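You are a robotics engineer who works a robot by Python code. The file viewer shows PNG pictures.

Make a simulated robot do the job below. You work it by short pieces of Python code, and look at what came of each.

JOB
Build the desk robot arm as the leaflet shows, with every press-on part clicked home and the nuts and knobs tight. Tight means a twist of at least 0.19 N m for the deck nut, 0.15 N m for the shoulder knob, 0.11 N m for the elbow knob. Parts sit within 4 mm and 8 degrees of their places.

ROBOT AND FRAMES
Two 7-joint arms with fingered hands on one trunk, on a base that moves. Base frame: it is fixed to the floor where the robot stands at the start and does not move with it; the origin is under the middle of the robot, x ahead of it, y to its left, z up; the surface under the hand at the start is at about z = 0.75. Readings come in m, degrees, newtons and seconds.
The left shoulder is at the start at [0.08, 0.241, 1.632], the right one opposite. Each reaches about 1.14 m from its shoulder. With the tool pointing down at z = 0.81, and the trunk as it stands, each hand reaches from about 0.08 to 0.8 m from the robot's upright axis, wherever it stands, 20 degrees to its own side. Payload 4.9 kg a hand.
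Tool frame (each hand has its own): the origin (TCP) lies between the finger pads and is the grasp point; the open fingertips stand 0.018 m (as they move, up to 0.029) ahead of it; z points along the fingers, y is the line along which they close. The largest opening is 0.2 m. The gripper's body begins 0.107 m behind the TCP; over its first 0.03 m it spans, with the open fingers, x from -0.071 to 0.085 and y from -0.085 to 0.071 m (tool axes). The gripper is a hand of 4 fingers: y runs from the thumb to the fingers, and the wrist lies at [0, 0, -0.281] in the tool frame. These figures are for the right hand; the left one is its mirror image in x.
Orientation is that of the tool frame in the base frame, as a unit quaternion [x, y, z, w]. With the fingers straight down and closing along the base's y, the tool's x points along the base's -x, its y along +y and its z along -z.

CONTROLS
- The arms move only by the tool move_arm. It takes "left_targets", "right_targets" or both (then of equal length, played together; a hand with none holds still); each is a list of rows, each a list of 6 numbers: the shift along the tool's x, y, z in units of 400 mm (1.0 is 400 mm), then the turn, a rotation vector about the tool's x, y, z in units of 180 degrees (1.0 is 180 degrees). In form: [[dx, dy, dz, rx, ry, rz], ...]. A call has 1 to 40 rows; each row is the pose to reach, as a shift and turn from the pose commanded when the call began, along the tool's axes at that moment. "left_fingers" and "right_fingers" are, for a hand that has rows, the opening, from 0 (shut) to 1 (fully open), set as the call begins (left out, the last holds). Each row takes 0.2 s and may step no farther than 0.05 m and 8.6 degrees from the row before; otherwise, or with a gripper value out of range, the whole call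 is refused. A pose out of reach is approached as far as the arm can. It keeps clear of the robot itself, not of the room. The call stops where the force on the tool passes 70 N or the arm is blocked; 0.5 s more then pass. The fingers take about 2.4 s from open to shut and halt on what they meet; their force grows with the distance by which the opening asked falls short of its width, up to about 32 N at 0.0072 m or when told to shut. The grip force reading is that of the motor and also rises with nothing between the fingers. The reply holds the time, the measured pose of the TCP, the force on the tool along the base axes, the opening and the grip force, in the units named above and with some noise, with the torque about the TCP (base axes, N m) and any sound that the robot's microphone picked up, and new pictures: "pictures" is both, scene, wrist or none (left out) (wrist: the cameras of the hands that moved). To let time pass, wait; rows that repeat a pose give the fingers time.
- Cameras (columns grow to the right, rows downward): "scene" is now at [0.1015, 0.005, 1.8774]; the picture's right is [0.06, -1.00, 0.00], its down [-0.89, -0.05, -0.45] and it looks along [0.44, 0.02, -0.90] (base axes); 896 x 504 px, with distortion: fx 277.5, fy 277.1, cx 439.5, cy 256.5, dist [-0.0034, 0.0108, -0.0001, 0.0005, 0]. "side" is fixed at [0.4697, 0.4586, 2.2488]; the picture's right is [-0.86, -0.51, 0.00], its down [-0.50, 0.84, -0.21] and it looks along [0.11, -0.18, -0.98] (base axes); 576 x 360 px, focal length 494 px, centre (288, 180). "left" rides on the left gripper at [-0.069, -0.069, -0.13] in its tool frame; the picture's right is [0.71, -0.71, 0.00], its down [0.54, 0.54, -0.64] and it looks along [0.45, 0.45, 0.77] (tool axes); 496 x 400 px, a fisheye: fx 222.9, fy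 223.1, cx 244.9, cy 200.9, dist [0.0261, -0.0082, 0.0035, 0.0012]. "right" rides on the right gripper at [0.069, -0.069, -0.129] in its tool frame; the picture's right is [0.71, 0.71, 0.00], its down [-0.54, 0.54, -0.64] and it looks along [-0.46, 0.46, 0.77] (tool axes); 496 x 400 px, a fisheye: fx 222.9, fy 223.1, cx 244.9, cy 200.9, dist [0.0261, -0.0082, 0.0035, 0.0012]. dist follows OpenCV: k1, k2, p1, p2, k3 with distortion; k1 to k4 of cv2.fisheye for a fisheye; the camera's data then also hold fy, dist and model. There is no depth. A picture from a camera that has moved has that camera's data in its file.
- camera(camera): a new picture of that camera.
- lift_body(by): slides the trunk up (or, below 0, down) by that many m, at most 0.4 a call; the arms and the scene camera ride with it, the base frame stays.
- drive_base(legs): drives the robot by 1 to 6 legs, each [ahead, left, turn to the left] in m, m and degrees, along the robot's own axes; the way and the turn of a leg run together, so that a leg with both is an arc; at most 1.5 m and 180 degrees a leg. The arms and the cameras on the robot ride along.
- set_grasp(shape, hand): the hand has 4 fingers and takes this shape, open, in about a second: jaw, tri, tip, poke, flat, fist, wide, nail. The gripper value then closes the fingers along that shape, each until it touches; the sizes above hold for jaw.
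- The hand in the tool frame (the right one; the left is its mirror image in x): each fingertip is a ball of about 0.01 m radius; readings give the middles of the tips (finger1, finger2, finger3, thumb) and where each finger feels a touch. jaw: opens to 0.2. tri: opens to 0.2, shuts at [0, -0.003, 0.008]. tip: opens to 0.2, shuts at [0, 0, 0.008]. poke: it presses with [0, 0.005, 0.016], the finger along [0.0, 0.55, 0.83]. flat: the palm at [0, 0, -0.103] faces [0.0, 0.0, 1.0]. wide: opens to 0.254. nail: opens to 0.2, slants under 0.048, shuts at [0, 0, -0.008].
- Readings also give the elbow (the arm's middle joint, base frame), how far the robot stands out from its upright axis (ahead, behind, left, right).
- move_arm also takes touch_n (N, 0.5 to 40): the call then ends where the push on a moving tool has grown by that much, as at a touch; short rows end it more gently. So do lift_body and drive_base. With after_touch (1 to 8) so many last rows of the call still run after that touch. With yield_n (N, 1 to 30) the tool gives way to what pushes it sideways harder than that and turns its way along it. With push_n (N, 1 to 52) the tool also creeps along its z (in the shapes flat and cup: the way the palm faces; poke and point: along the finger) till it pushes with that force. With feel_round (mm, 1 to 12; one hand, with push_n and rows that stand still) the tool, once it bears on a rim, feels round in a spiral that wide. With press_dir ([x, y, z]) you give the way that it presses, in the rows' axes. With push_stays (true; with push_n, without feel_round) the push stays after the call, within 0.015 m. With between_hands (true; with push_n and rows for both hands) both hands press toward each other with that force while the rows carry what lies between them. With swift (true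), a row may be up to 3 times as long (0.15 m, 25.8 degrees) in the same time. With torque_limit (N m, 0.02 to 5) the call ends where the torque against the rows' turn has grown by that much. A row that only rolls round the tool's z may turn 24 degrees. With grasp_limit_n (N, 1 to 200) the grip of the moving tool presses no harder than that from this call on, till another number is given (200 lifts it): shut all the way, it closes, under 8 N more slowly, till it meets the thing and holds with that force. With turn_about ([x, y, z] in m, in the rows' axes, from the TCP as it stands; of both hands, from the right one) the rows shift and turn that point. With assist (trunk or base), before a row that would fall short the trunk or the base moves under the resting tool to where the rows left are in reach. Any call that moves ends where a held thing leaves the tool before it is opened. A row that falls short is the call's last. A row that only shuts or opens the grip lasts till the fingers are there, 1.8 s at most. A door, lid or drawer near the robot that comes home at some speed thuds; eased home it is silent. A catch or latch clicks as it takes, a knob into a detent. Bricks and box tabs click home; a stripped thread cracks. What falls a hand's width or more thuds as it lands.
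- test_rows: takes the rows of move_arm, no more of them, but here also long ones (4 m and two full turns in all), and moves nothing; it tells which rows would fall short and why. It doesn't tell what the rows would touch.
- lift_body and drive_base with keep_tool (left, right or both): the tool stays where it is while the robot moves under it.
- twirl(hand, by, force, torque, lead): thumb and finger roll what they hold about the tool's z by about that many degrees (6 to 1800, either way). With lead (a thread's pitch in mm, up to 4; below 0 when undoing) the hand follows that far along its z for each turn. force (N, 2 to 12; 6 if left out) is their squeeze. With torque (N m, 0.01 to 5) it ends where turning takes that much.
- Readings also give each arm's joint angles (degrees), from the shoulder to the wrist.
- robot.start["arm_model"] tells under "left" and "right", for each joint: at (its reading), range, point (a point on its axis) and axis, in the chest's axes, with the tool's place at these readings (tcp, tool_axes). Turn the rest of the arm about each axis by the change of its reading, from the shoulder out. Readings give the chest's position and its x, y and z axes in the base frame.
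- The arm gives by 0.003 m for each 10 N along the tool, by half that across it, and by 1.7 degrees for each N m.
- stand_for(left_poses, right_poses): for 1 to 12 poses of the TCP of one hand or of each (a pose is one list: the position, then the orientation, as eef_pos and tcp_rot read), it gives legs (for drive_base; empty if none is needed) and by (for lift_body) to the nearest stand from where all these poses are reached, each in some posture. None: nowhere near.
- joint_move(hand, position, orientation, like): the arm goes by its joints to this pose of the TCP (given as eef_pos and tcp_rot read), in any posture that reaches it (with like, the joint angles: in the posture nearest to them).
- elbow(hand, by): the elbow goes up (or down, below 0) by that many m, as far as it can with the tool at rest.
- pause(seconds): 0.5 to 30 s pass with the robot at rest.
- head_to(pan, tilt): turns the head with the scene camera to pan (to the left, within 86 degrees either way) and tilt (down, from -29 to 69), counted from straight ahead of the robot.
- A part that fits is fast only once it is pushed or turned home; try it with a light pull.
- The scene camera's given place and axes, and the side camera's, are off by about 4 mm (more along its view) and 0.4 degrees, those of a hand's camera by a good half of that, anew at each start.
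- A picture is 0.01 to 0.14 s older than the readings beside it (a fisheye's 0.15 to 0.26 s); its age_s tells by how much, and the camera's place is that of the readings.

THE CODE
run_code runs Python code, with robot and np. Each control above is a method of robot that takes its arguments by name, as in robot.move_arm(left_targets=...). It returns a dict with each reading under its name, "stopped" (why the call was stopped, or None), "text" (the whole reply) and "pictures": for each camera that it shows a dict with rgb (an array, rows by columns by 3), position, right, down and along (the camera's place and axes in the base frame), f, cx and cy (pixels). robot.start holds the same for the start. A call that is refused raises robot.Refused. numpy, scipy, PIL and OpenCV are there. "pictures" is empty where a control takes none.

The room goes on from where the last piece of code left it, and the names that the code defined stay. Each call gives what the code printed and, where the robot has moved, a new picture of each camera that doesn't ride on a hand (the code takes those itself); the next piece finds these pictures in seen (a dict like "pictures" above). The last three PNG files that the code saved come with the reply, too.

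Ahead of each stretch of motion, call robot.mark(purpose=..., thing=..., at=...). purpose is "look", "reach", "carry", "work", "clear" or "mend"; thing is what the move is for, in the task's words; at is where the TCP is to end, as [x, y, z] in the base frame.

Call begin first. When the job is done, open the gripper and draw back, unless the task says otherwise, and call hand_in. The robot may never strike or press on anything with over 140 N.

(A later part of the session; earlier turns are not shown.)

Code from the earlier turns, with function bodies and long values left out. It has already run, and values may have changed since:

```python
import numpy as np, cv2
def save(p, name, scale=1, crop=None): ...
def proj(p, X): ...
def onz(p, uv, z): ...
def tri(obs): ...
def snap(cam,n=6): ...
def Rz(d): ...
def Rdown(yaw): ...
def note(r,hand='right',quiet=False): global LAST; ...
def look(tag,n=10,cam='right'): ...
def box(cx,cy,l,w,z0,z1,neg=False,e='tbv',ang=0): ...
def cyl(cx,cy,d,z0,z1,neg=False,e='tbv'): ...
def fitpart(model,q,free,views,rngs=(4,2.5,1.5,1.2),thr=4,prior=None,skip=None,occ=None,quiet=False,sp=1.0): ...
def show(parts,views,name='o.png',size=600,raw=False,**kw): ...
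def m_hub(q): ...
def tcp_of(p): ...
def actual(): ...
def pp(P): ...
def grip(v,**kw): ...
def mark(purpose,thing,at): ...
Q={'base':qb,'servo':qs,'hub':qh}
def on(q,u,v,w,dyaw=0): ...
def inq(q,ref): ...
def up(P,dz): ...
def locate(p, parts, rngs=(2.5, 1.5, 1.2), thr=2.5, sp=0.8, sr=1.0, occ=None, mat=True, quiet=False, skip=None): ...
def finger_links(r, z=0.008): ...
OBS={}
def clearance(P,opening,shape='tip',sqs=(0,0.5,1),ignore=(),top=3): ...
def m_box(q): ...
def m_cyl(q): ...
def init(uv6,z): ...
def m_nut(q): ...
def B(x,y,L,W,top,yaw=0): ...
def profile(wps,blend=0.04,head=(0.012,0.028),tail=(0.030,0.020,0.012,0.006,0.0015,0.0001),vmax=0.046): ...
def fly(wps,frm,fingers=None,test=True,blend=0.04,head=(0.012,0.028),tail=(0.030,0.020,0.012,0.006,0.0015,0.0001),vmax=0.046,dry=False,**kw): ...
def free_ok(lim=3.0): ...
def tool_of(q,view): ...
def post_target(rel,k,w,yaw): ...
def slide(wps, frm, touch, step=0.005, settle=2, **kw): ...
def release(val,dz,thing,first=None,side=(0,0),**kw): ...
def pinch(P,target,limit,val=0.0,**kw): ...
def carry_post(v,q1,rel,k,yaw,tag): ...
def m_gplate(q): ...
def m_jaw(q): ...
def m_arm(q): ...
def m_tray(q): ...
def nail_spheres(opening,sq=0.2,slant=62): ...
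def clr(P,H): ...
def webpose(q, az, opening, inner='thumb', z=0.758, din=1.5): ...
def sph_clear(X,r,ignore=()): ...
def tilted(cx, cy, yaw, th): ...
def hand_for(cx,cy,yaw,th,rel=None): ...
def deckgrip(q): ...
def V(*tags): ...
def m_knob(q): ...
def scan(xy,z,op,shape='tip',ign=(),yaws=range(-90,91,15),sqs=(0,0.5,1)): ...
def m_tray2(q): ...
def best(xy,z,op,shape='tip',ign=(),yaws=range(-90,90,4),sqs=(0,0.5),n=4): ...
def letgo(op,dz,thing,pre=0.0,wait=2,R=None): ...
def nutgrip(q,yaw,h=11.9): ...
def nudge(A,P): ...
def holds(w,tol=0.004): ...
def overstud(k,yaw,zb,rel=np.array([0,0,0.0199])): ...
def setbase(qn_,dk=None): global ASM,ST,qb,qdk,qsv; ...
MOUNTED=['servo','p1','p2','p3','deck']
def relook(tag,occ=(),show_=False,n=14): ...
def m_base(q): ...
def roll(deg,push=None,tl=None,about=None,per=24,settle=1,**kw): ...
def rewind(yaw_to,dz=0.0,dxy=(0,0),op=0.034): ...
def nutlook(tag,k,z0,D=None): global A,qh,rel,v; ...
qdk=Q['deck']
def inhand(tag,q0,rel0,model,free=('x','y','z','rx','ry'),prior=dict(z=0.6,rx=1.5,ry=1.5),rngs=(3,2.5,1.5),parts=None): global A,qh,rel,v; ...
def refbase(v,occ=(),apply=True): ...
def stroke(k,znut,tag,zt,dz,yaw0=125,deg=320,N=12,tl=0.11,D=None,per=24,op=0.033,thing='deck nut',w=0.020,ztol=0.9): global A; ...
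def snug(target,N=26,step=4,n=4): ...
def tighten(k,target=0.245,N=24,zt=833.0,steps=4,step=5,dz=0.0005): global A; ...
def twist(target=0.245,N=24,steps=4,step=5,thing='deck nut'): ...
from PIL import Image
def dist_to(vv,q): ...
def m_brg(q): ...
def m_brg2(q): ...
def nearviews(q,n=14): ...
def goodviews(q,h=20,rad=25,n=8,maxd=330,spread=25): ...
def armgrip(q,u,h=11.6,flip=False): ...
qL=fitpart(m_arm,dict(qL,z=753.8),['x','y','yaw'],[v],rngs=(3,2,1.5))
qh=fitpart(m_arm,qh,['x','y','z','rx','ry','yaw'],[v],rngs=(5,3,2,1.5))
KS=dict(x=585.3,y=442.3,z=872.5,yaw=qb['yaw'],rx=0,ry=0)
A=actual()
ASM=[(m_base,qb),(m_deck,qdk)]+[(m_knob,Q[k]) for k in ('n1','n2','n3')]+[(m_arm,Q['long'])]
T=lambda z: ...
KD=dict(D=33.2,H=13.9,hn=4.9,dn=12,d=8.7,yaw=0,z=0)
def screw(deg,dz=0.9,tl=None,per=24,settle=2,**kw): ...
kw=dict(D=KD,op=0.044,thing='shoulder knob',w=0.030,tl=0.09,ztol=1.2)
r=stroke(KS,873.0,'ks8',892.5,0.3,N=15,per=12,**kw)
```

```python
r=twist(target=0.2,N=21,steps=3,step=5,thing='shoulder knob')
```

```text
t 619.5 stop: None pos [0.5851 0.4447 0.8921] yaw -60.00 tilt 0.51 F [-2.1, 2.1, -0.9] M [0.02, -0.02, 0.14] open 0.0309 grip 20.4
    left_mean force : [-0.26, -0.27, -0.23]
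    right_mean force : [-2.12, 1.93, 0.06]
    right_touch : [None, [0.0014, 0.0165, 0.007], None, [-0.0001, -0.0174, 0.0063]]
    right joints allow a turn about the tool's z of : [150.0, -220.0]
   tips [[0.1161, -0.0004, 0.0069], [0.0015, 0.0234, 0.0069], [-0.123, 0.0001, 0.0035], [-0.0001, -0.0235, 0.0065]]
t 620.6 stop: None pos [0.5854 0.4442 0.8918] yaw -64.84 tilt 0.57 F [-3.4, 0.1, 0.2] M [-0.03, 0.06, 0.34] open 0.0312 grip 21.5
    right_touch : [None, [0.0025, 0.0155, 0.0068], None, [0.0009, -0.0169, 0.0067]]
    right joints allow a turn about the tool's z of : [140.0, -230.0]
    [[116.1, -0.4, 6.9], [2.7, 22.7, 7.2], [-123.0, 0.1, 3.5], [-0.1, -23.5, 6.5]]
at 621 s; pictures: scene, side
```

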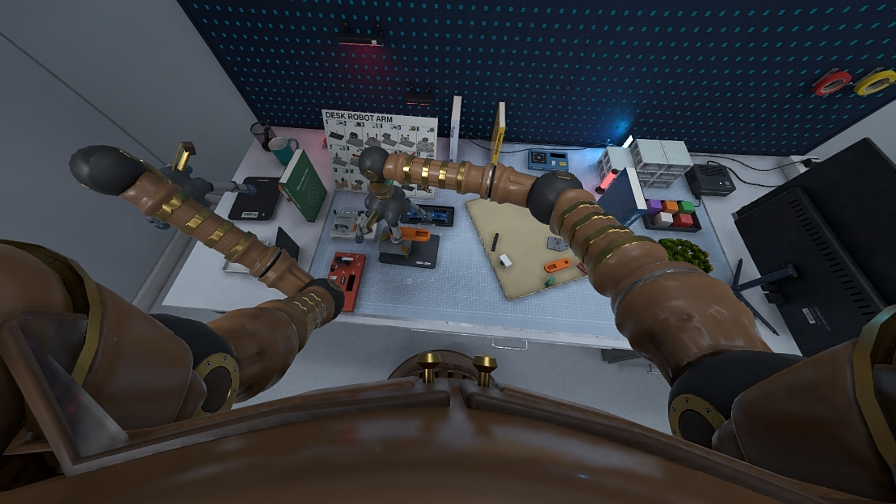

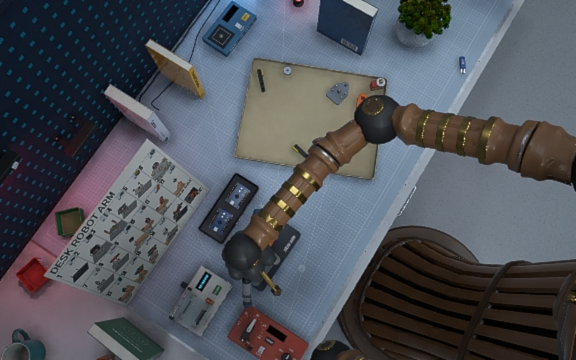

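```python
r=letgo(0.044,0.030,'shoulder knob')
Q['knobS']=dict(KD,x=KS['x'],y=KS['y'],z=872.4,rx=0,ry=0); OBS['knobS']=(m_knob,Q['knobS']); MOUNTED.append('knobS')
v=look('ks9',14); locate(v,ASM[:5],occ=[(m_knob,Q['knobS']),(m_arm,Q['long'])]); A=tcp_of(v); pp(A)
qq=fitpart(m_arm,Q['long'],['x','y','z','yaw','rx','ry'],[v],occ=[(m_knob,Q['knobS'])]); 
b_,d_=refbase(v,[(m_knob,Q['knobS']),(m_arm,Q['long']),(m_hub,Q['hub'])]+ASM[2:5])
print(OBS['red'],OBS['green'],OBS['cam'])
vs=goodviews(dict(x=535,y=-222,z=754),h=50,rad=18,maxd=400,n=8)
show([(OBS['red'])],vs[:6],name='/tmp/o.png',size=400,raw=True)
```

```text
t 623.1 stop: None pos [0.5861 0.4426 0.9218] yaw -65.35 tilt 0.47 F [0.4, -0.3, 0.3] M [0.01, -0.02, 0.02] open 0.0443 grip 0.0
    right joints allow a turn about the tool's z of : [150.0, -230.0]
locate ks9 [0.88 0.27 0.78 0.9  0.99 2.09] sd [0.12 0.13 0.1  0.4  0.29 0.22] n [551, 556, 152, 149, 15] 665
pos [587.0536 443.0552 922.8391] yaw -65.39 z axis deg [-0.203  -0.3018]
x=584.11(0.24) y=442.23(0.13) z=859.01(0.48) yaw=-94.14(0.26) rx=-0.62(0.41) ry=2.36(0.37) | n [245] mad px 0.15
mat only: base [-0.34  0.13  0.09] deck [ 0.12  0.47 -0.08] mat n 665 mad 0.12
(<function m_box at 0x7ffa265374c0>, {'x': 535, 'y': -222, 'z': 750, 'yaw': 0, 'L': 40, 'W': 40, 'H': 65}) (<function m_box at 0x7ffa265374c0>, {'x': 476, 'y': -102, 'z': 750, 'yaw': 130, 'L': 34, 'W': 20, 'H': 40}) (<function m_box at 0x7ffa265374c0>, {'x': 545, 'y': 51, 'z': 750, 'yaw': 33, 'L': 44, 'W': 26, 'H': 34})
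[('hub1', 292), ('hub0', 311), ('nutA0', 359)]
at 623 s; pictures: scene, side, o.png
```

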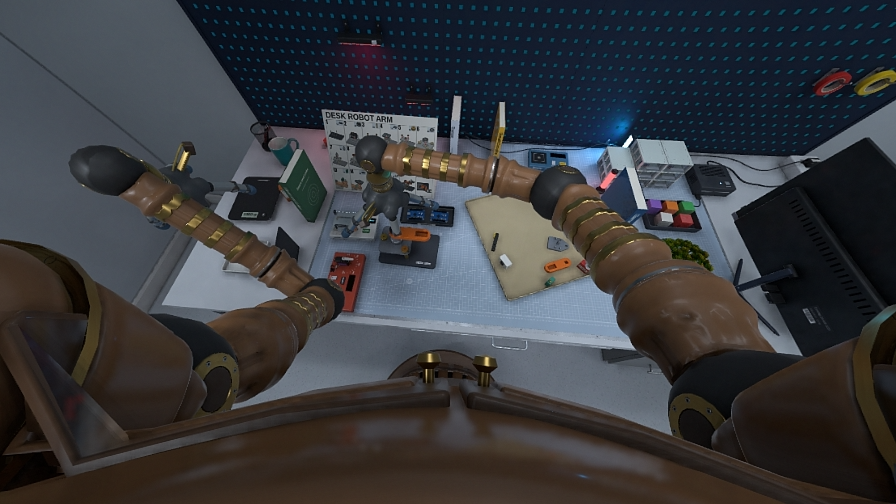

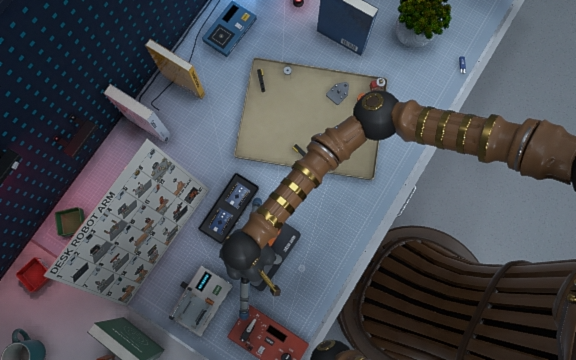

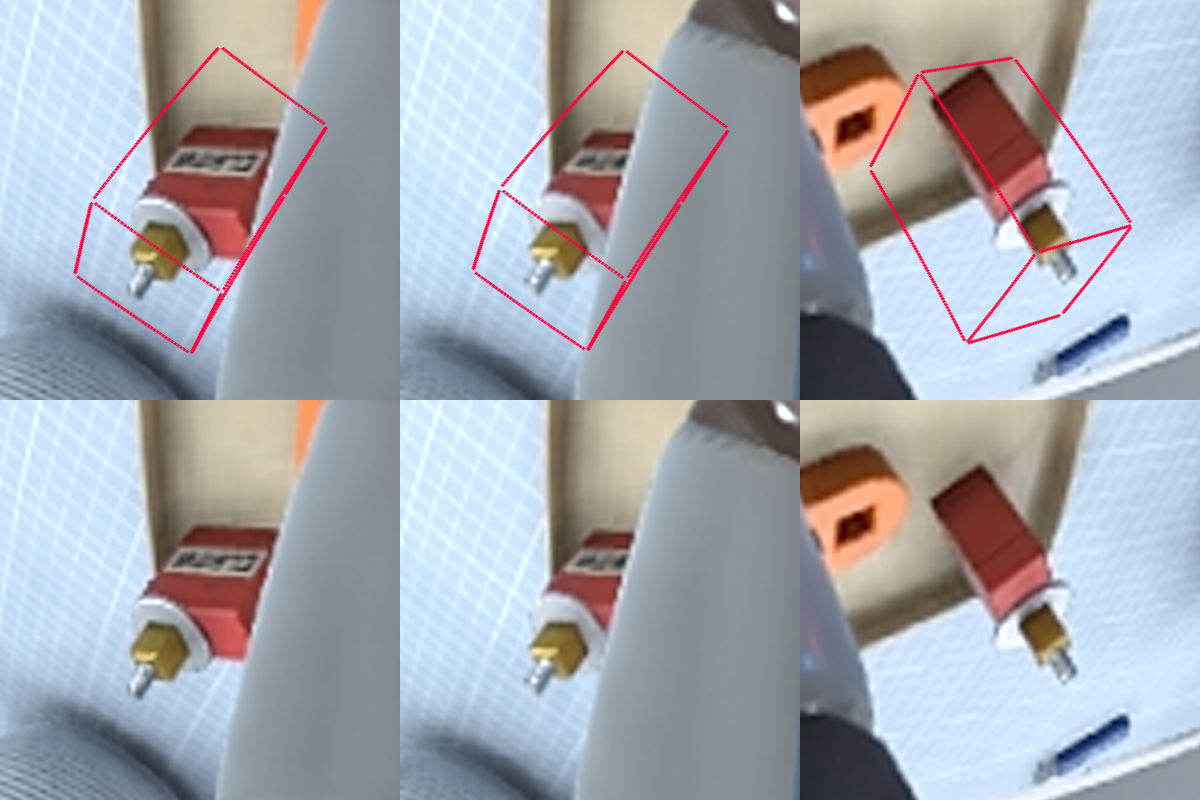

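View /tmp/o.png

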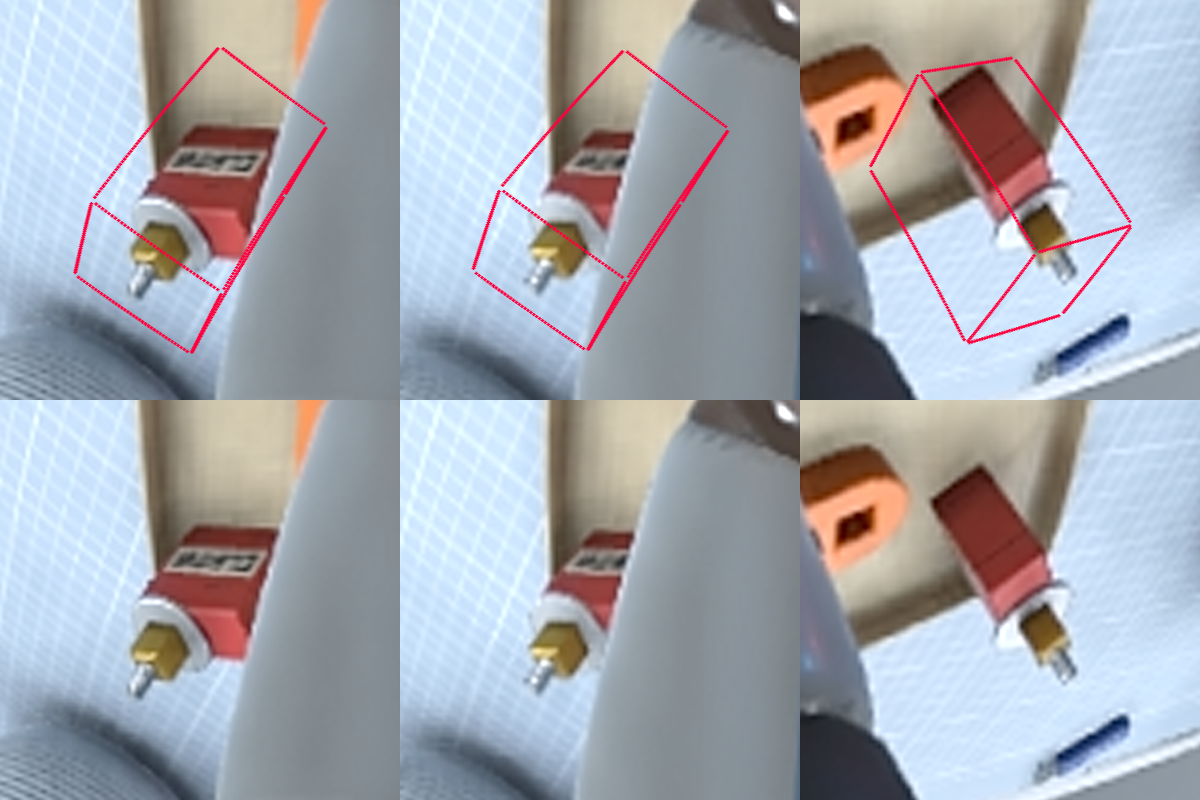

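```python
vs=goodviews(dict(x=535,y=-222,z=775),h=35,rad=6,maxd=480,n=14,spread=20)
sd=snap('side',8)
ims=[]
def crop_at(x,X,half_mm=45,size=320):
    uv=proj(x,np.array([X])/1e3)[0]; d=np.linalg.norm(np.array(x['position'])*1e3-X); h=half_mm/d*x['f']
    M=np.array([[2*h/size,0,uv[0]-h],[0,2*h/size,uv[1]-h]])
    import cv2
    im=cv2.warpAffine(np.clip(x['rgb']*1.4,0,255).astype(np.uint8),M,(size,size),flags=cv2.INTER_CUBIC|cv2.WARP_INVERSE_MAP)
    cv2.putText(im,str(x.get('tag','')),(4,16),0,0.55,(255,255,0),1); return im,M
X=np.array([535,-222,785.])
C=[crop_at(x,X) for x in vs+[sd]]
while len(C)%5: C.append((np.zeros((320,320,3),np.uint8),None))
Image.fromarray(np.vstack([np.hstack([c[0] for c in C[i:i+5]]) for i in range(0,len(C),5)])).save('/tmp/a.png')
```

```text
[('hub1', 280), ('hub0', 297), ('nutA0', 349), ('deck18', 427), ('deck16', 443)]
at 623 s; pictures: a.png
```

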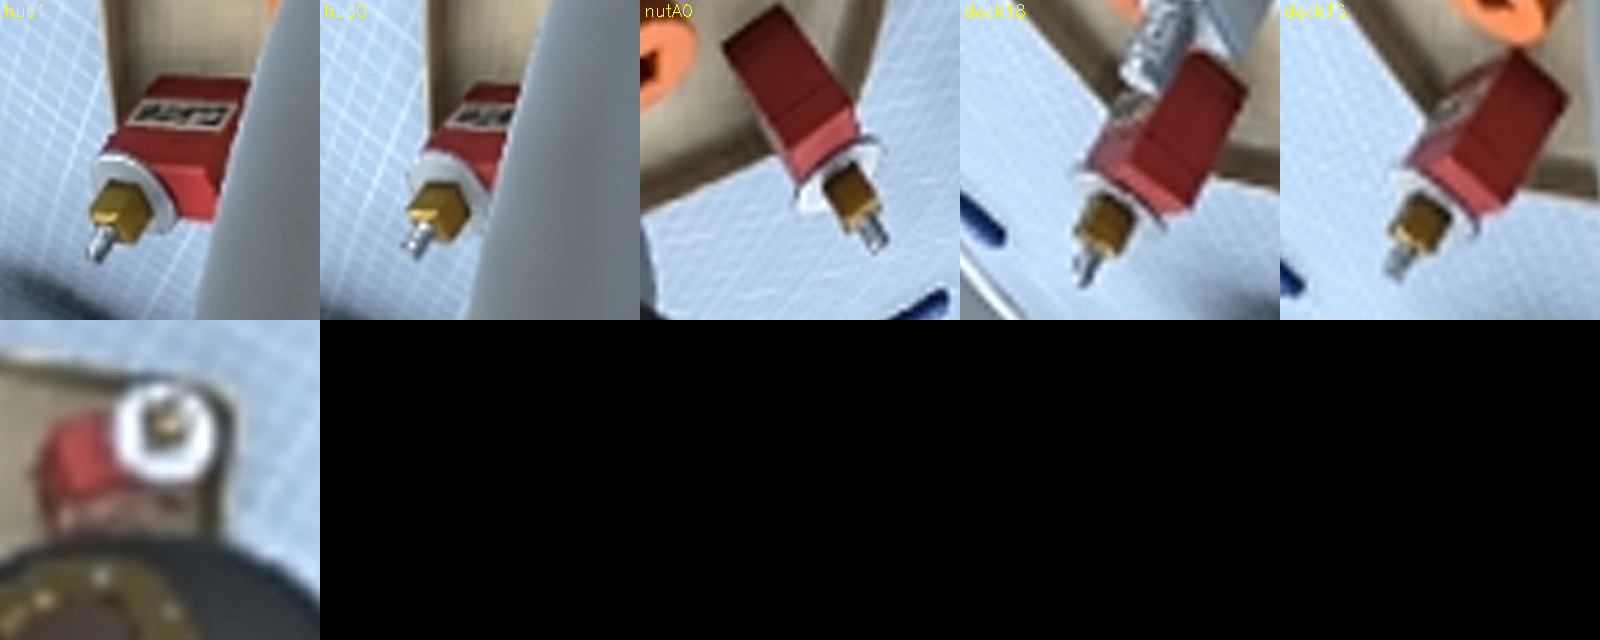

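```python
def uvof(i,p): return C[i][1]@np.array([p[0],p[1],1.])
print(np.array(tri([(vs[i],uvof(i,p)) for i,p in ((0,(95,256)),(1,(90,249)),(2,(238,246)),(3,(120,280)),(4,(114,274)))])[0])*1e3)
for i,p in ((2,(138,5)),(2,(82,45)),(4,(240,52)),(4,(288,98)),(0,(160,78))):
    print(i,(onz(vs[i],uvof(i,p),0.7538)*1e3).round(1))
```

```text
[ 533.2514 -232.3039  813.4854]
2 [ 557.9 -222.7  753.8]
2 [ 546.2 -208.8  753.8]
4 [ 545.1 -211.5  753.8]
4 [ 557.  -224.3  753.8]
0 [ 519.4 -235.5  753.8]
at 623 s; pictures: none, as the robot has not moved
```

```python
def m_red(q):
    z1=q['H'];z2=z1+q['hh'];z3=z2+q['sh']
    return [box(0,0,q['L'],q['W'],0,z1),cyl(q['so'],0,q['dh'],z1+q['g'],z2,e='tb'),box(q['so'],0,q['sq'],q['sq'],z2,z3),cyl(q['so'],0,q['ds'],z3,z3+q['hs'])]
qR=dict(x=538,y=-229,z=753.8,yaw=221,L=39,W=19,H=36,so=8.8,dh=28,g=0.5,hh=3,sq=10.6,sh=12,ds=5,hs=9.5)
qR=fitpart(m_red,qR,['x','y','yaw','H','sh','hs'],vs,rngs=(5,4,3,2))
qR=fitpart(m_red,qR,['x','y','yaw','L','W','H','so','dh','hh','sq','sh','hs'],vs,rngs=(2,1.5,1.2))
show([(m_red,qR)],vs,name='/tmp/o.png',size=400,raw=True)
```

```text
x=539.12(0.05) y=-227.57(0.09) yaw=223.81(0.13) H=35.39(0.06) sh=11.43(0.08) hs=9.69(0.15) | n [388, 304, 451, 451, 447] mad px 0.19
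x=538.79(0.08) y=-227.94(0.10) yaw=223.13(0.15) L=36.63(0.24) W=19.37(0.08) H=35.39(0.07) so=8.13(0.12) dh=27.88(0.13) hh=2.76(0.08) sq=10.61(0.07) sh=11.76(0.09) hs=9.64(0.14) | n [381, 299, 448, 442, 436] mad px 0.15
at 623 s; pictures: o.png
```

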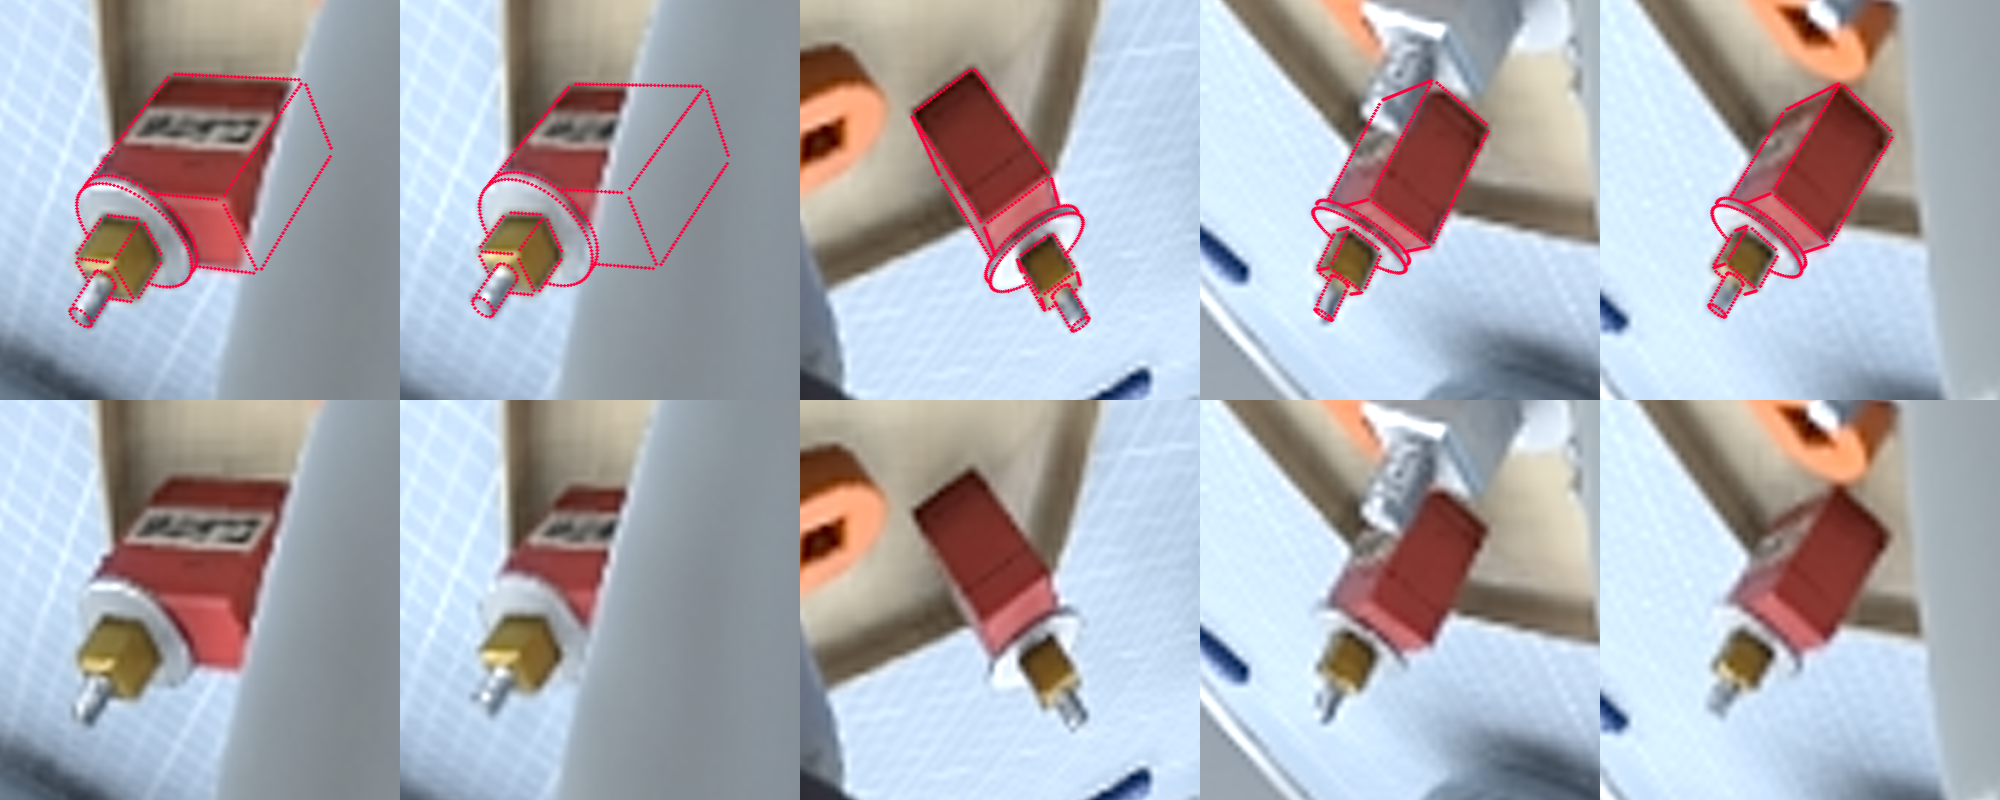

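View /tmp/o.png

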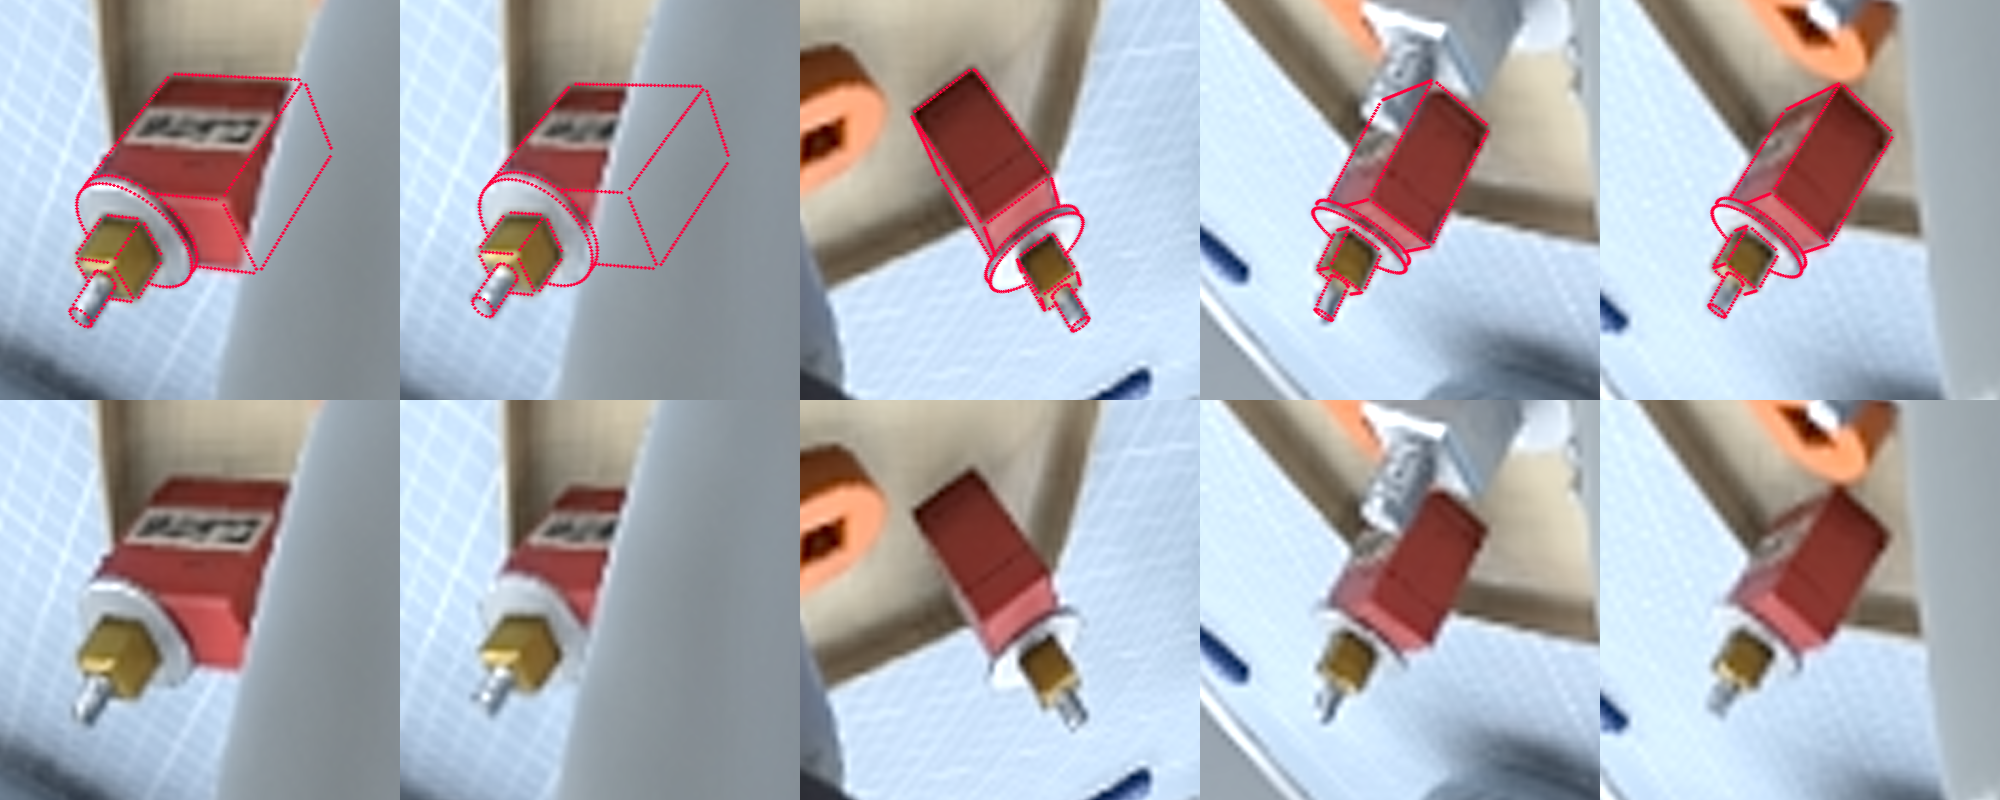

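```python
qR.update(L=39.4,so=8.8); qR=fitpart(m_red,qR,['x','y','yaw'],vs,rngs=(2,1.5,1.2)); OBS['red']=(m_red,qR)
def m_arm2(q):
    S=m_arm(q)
    return S+[box(q['pu'],0,q['pl'],q['pw'],q['H']-q['pd'],q['H'],neg=True,e='bv')]
qq=fitpart(m_arm2,Q['long'],['pd'],V('ks2','ks3'),rngs=(4,2,1.5),occ=[(m_knob,Q['knobS'])])
qq=fitpart(m_arm2,qL,['pd'],V('long0','long1','nutC1'),rngs=(4,2,1.5))
qq2=fitpart(m_arm,Q['long'],['x','y','z','yaw','rx','ry'],V('ks2','ks3','ks5a','ks6a','ks9','ks8b'),occ=[(m_knob,Q['knobS'])],prior=dict(x=0.3,y=0.3)); print(inq(qq2,qdk))
def partgrip(q,u,h,dyaw=0):
    p=on(q,u,0,0); y=(q['yaw']+dyaw+200)%360-200; return (np.array([p['x'],p['y'],q['z']+h+8])/1e3,Rdown(y))
tq=dict(qR); tq.update(on(Q['long'],91.17,0,15.84-12))
for u in (0,-3,-6):
    print(u,clearance(partgrip(qR,u,27),0.036,'tip',(0,0.5,1),('red',)),clearance(partgrip(tq,u,27),0.018,'tip',(0,0.5,1),('red',)))
```

```text
x=539.15(0.03) y=-227.61(0.05) yaw=223.94(0.12) | n [389, 302, 455, 448, 444] mad px 0.18
pd=12.92(0.07) | n [559, 516] mad px 0.23
pd=13.04(0.06) | n [702, 684, 708] mad px 0.25
x=585.25(0.03) y=442.17(0.03) z=856.69(0.05) yaw=-93.18(0.02) rx=0.38(0.04) ry=0.48(0.07) | n [500, 456, 509, 518, 173, 241] mad px 0.23
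[  -0.0045    0.3389   50.0584 -179.0465]
0 [('gplate', (-2.9, 1)), ('tray', (5.6, 2)), ('short', (29.2, 4))] [('knobS', (-2.6, 1)), ('long', (4.5, 2)), ('hub', (10.8, 1))]
-3 [('gplate', (-4.5, 1)), ('tray', (5.9, 2)), ('short', (26.5, 4))] [('knobS', (-0.2, 1)), ('long', (4.5, 2)), ('hub', (13.5, 1))]
-6 [('gplate', (-5.9, 1)), ('tray', (6.3, 2)), ('short', (23.8, 4))] [('knobS', (2.4, 1)), ('long', (4.5, 2)), ('hub', (16.3, 1))]
at 623 s; pictures: none, as the robot has not moved
```

```python
print(finger_links(0.0197+0.008)*1e3, finger_links(0.0098+0.008)*1e3)
Q['long'].update(x=585.25,y=442.17,z=856.7,yaw=-93.18,pd=13.0); OBS['long']=(m_arm,Q['long'])
tq=dict(qR); tq.update(on(Q['long'],91.17,0,15.84-13))
for dy in (90,-90):
    print('len',dy,clearance(partgrip(qR,0,25.5,dy),0.054,'tip',(0,0.5,1),('red',)),clearance(partgrip(tq,0,25.5,dy),0.036,'tip',(0,0.5,1),('red',)))
print('jaw',clearance(partgrip(qR,0,25.5),0.054,'jaw',(0,),('red',)),clearance(partgrip(tq,0,25.5),0.036,'jaw',(0,),('red',)))
for u,h in ((-9,30),(-8,29)):
    print(u,[clearance(partgrip(qR,u,h),0.032,'tip',(s,),('red',),top=2) for s in (0,0.3,0.6,1)],clearance(partgrip(tq,u,h),0.018,'tip',(0,0.5,1),('red',)))
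```

```text
[[  27.7       8.    ]
 [  43.5796  -15.0728]
 [  70.42    -44.196 ]
 [  50.     -115.    ]] [[  17.8       8.    ]
 [  35.2526  -14.0316]
 [  64.1895  -41.0947]
 [  50.     -115.    ]]
len 90 [('bluebook', (-19.3, 3)), ('tray', (3.7, 4)), ('short', (12.5, 2))] [('long', (2.0, 2)), ('knobS', (23.5, 2)), ('hub', (36.0, 2))]
len -90 [('bluebook', (-19.3, 1)), ('tray', (3.7, 2)), ('short', (12.5, 4))] [('long', (2.0, 2)), ('knobS', (23.5, 4)), ('hub', (36.0, 4))]
jaw [('tray', (3.7, 3)), ('short', (12.5, 1)), ('bluebook', (29.7, 2))] [('long', (2.0, 1)), ('knobS', (23.5, 1)), ('hub', (36.0, 1))]
-9 [[('tray', (10.2, 2)), ('short', (22.9, 4))], [('tray', (10.2, 2)), ('gplate', (15.4, 1))], [('gplate', (5.0, 1)), ('tray', (10.2, 2))], [('gplate', (-4.4, 1)), ('tray', (10.2, 2))]] [('knobS', (5.9, 1)), ('long', (6.5, 2)), ('hub', (19.7, 1))]
-8 [[('tray', (9.2, 2)), ('short', (23.3, 4))], [('tray', (9.2, 2)), ('gplate', (14.1, 1))], [('gplate', (3.7, 1)), ('tray', (9.2, 2))], [('gplate', (-5.2, 1)), ('tray', (9.2, 2))]] [('knobS', (4.5, 1)), ('long', (5.5, 2)), ('hub', (18.4, 1))]
at 623 s; pictures: none, as the robot has not moved
```

```python
print(OBS['bluebook'][1],OBS['plant'][1])
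Pg=partgrip(qR,0,26); pp(Pg)
mark('reach','red servo',Pg[0])
r=robot.set_grasp(shape='jaw',hand='right'); note(r)
A=actual()
wps=[(np.array([0.56,0.05,0.925]),Rdown(-110)),up(Pg,0.085),up(Pg,0.042)]
for P in profile([A]+wps,blend=0.04)[-8:]: print(P[0].round(3),clearance(P,0.058,'jaw',(0,),top=2))
r=fly(wps,A,fingers=0.058/0.2,blend=0.04)
v=look('red0',12); locate(v,[]); A=tcp_of(v); pp(A)
qR=fitpart(m_red,qR,['x','y','yaw'],[v],rngs=(3,2,1.5))
show([(m_red,qR)],[v],name='/tmp/o.png',size=700,raw=True); save(v,'a.png',2.5)
```

```text
{'x': 715, 'y': -335, 'z': 750, 'yaw': -20, 'L': 180, 'W': 50, 'H': 240} {'x': 545, 'y': -470, 'z': 750, 'yaw': 0, 'L': 170, 'W': 170, 'H': 180}
pos [ 539.1489 -227.6065  787.8   ] yaw -136.06 z axis deg [0. 0.]
t 624.0 stop: None pos [0.5862 0.4425 0.9221] yaw -65.35 tilt 0.47 F [0.2, -0.2, 0.6] M [-0.03, -0.03, -0.01] open 0.191 grip 0.0
[ 0.545 -0.156  0.886] [('bluebook', (69.1, 2)), ('red', (69.3, 3))]
[ 0.541 -0.199  0.878] [('bluebook', (36.6, 2)), ('red', (48.8, 3))]
[ 0.539 -0.224  0.867] [('bluebook', (29.7, 2)), ('red', (41.1, 3))]
[ 0.539 -0.228  0.848] [('red', (28.2, 3)), ('bluebook', (28.6, 2))]
[ 0.539 -0.228  0.837] [('red', (21.3, 3)), ('bluebook', (28.6, 2))]
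[ 0.539 -0.228  0.831] [('red', (18.9, 3)), ('bluebook', (28.6, 2))]
[ 0.539 -0.228  0.83 ] [('red', (18.5, 3)), ('bluebook', (28.6, 2))]
[ 0.539 -0.228  0.83 ] [('red', (18.5, 3)), ('bluebook', (28.6, 2))]
t 629.2 stop: None pos [ 0.5396 -0.2267  0.828 ] yaw -135.69 tilt 0.32 F [-0.2, -0.5, -0.2] M [-0.01, -0.01, 0.02] open 0.0592 grip 0.0
    right joints allow a turn about the tool's z of : [140.0, -260.0]
locate red0 [ 1.08 -0.55  2.75  0.49 -0.25  1.77] sd [0.21 0.18 0.16 0.76 0.7  0.28] n [] 245
pos [ 540.6117 -229.1957  829.0302] yaw -135.70 z axis deg [-0.1214  0.016 ]
x=539.40(0.03) y=-227.53(0.04) yaw=222.88(0.18) | n [454] mad px 0.27
at 629 s; pictures: scene, side, o.png, a.png
```

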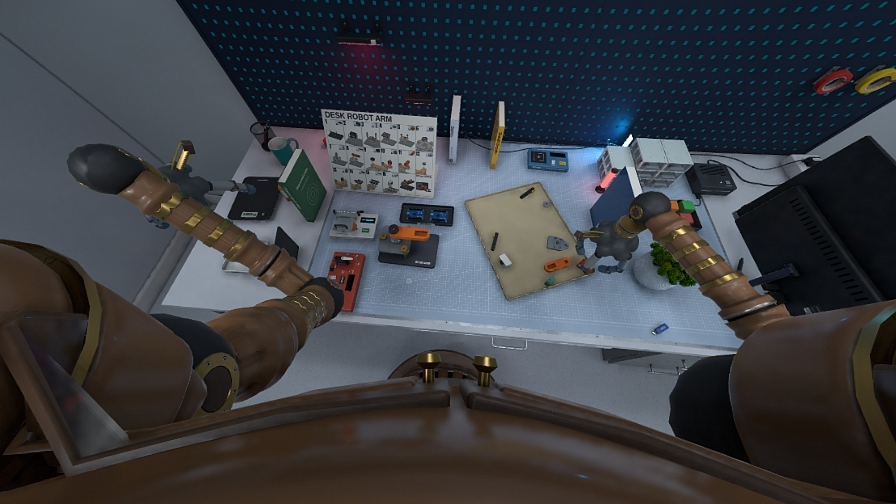

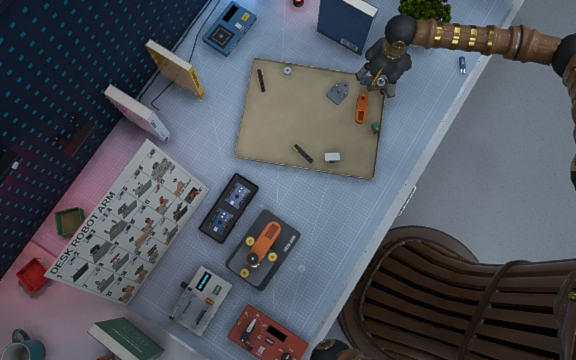

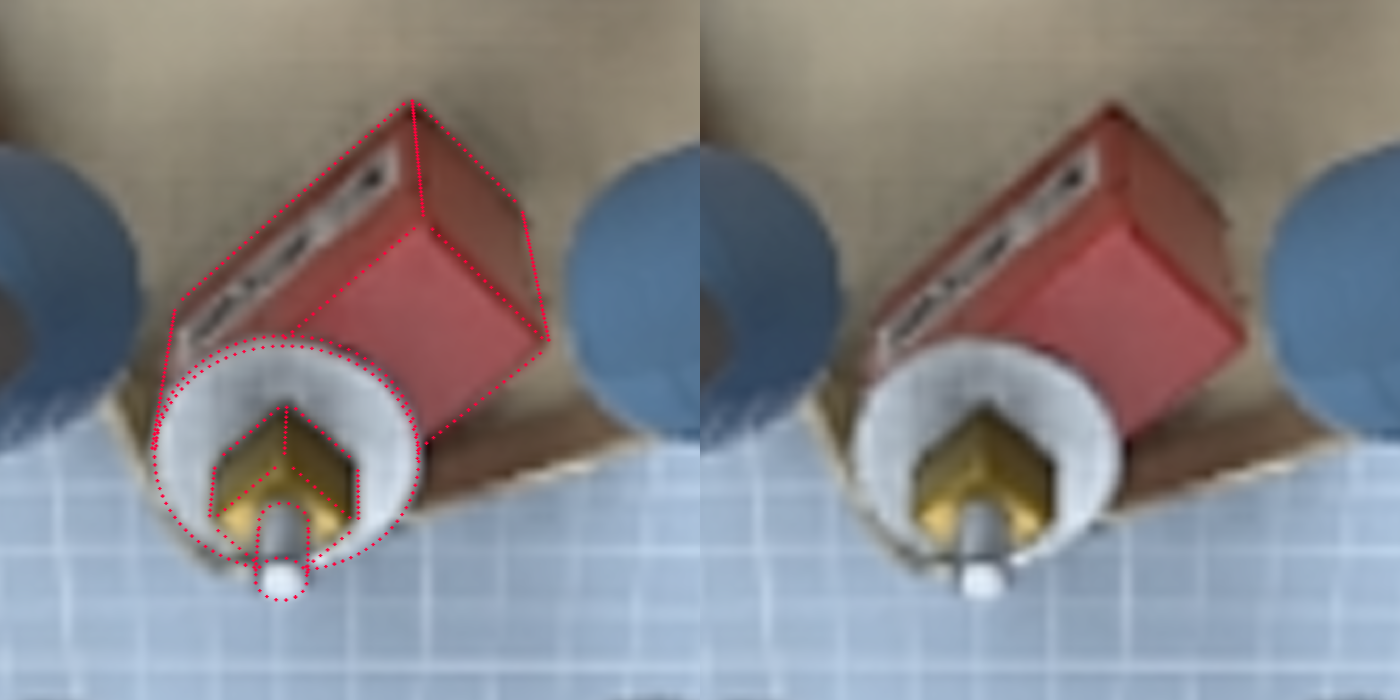

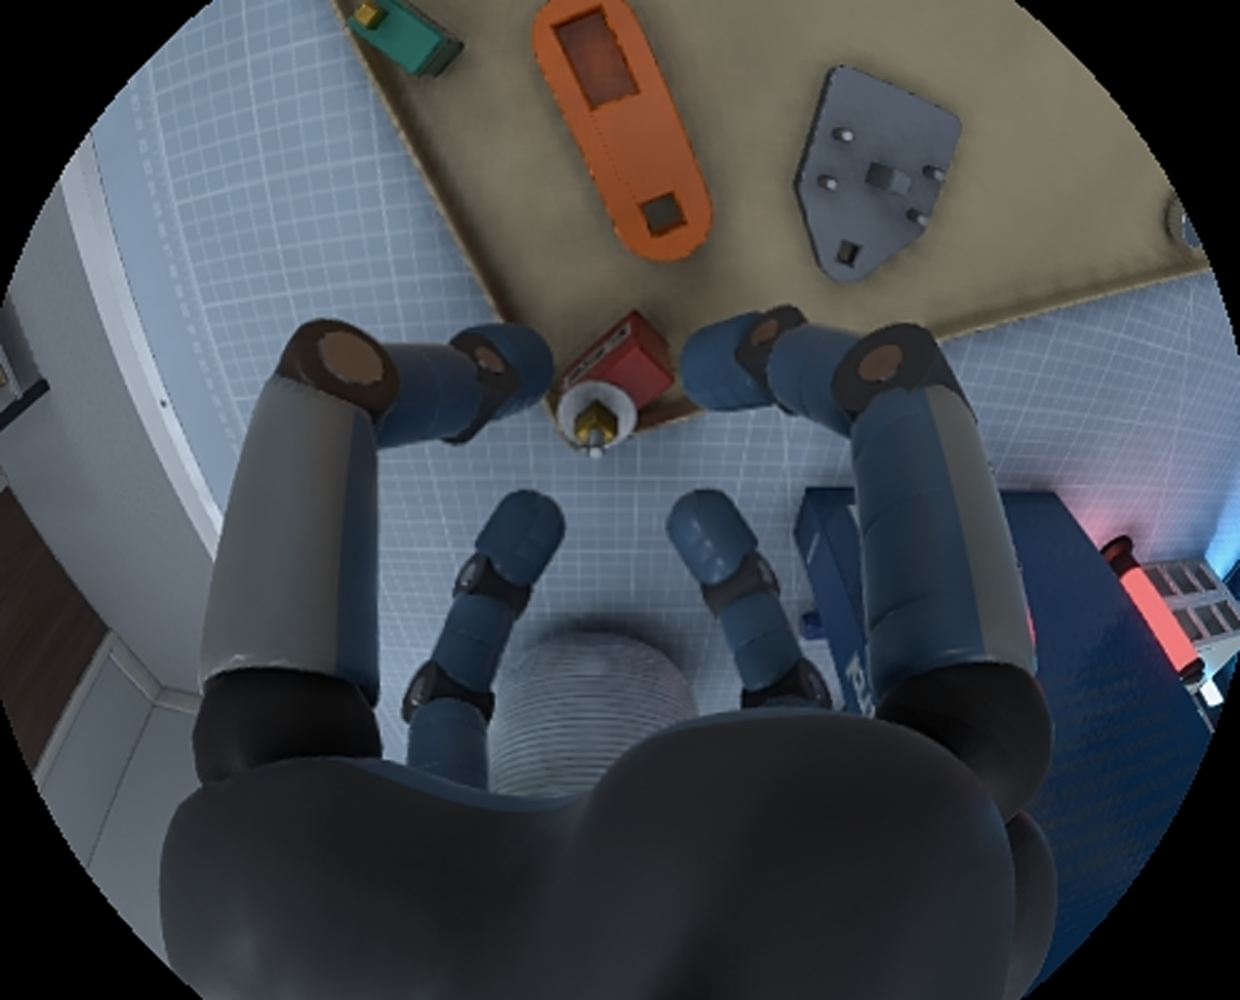

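```python
qR=fitpart(m_red,qR,['x','y','yaw','L','W','H','so','dh','hh','sq','sh','hs'],[v]+vs[:3],rngs=(2,1.5,1.2))
Pg=partgrip(qR,0,26)
r=slide([up(Pg,0.034),Pg],A,3.0,step=0.005)
v=look('red1',12); locate(v,[(m_red,qR),(m_arm,Q['short'])]); A=tcp_of(v); pp(A); print((Pg[0]-A[0])*1e3, LAST['right_force'])
```

```text
x=539.49(0.06) y=-227.41(0.07) yaw=223.22(0.13) L=38.18(0.17) W=19.20(0.08) H=35.50(0.07) so=9.09(0.09) dh=27.95(0.08) hh=2.25(0.09) sq=10.53(0.06) sh=12.06(0.09) hs=9.60(0.16) | n [439, 383, 299, 455] mad px 0.19
t 631.9 stop: None pos [ 0.5399 -0.2243  0.7868] yaw -136.93 tilt 0.32 F [0.3, 0.0, 0.7] M [-0.01, 0.0, 0.03] open 0.0592 grip 0.1
    right joints allow a turn about the tool's z of : [140.0, -260.0]
locate red1 [ 1.71 -0.    2.18  0.59  0.49 -0.68] sd [0.12 0.12 0.12 0.63 0.63 0.24] n [416, 314] 193
pos [ 539.9512 -225.1301  787.0912] yaw -136.93 z axis deg [0.1988 0.2226]
[-0.4584 -2.2819  0.7088] [0.3, 0.0, 0.7]
at 632 s; pictures: scene, side
```

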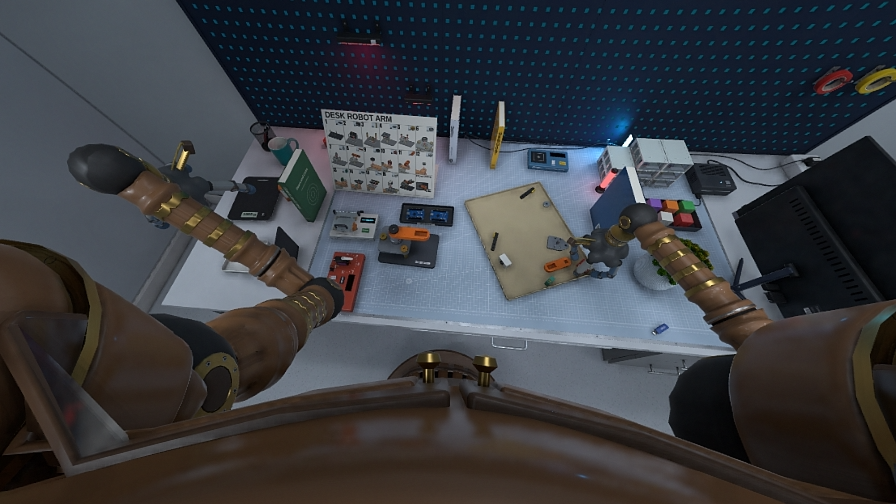

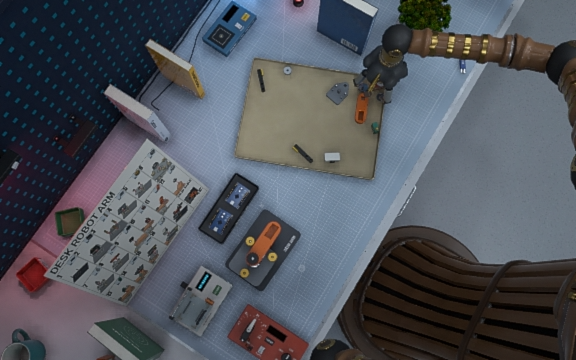

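```python
A=nudge(A,Pg)
v=look('red2',12); locate(v,[(m_red,qR),(m_arm,Q['short'])],quiet=True); A=tcp_of(v); pp(A); d=(Pg[0]-A[0])*1e3; print(d)
if np.hypot(*d[:2])>1.4: A=nudge(A,Pg)
r=grip(0.0,grasp_limit_n=14)
q0=dict(qR,rx=0,ry=0); rel0=(A[1].T@(np.array([qR['x'],qR['y'],753.8])/1e3-A[0]),A[1].T@Rz(qR['yaw']))
inhand('red3',q0,rel0,m_red,free=('x','y','z','rx','ry','yaw'),prior=dict(z=0.5,rx=1.5,ry=1.5,yaw=1.5),parts=[(m_arm,Q['short'])])
show([(m_red,qh)],[v],name='/tmp/o.png',size=700,raw=True)
```

```text
pos [ 539.0006 -228.1456  786.9636] yaw -137.02 z axis deg [-0.2057 -0.1731]
[0.4922 0.7336 0.8364]
t 634.9 stop: None pos [ 0.5379 -0.2277  0.7873] yaw -137.04 tilt 0.26 F [-0.4, 0.3, -0.5] M [0.0, 0.01, 0.0] open 0.0227 grip 13.6
    left_mean force : [0.14, 0.05, 0.04]
    right_mean force : [0.05, 0.09, 0.09]
    right_touch : [[0.0199, 0.0007, 0.0073], [0.0003, 0.0114, 0.008], [-0.0201, 0.0002, 0.0069], [-0.0001, -0.0079, 0.0085]]
    right joints allow a turn about the tool's z of : [140.0, -260.0]
   tips [[0.0265, -0.0005, 0.0067], [-0.0002, 0.0188, 0.0067], [-0.0266, -0.0003, 0.0067], [-0.0008, -0.0151, 0.008]]
locate red3 [ 1.23 -0.36 -0.91 -0.26  0.81  1.09] sd [0.09 0.13 0.09 0.68 0.33 0.22] n [296] 259
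pos [ 538.7696 -228.5584  786.6185] yaw -137.01 z axis deg [-0.1835 -0.1217]
x=539.80(0.21) y=-230.30(0.27) z=753.85(0.26) rx=-0.93(0.28) ry=-0.93(0.30) yaw=-136.69(0.26) | n [295] mad px 0.25
in hand mm [-0.3066  1.9946 32.7723] axis [-0.2601 -1.3489] yaw rel 0.32
at 635 s; pictures: scene, side, o.png
```

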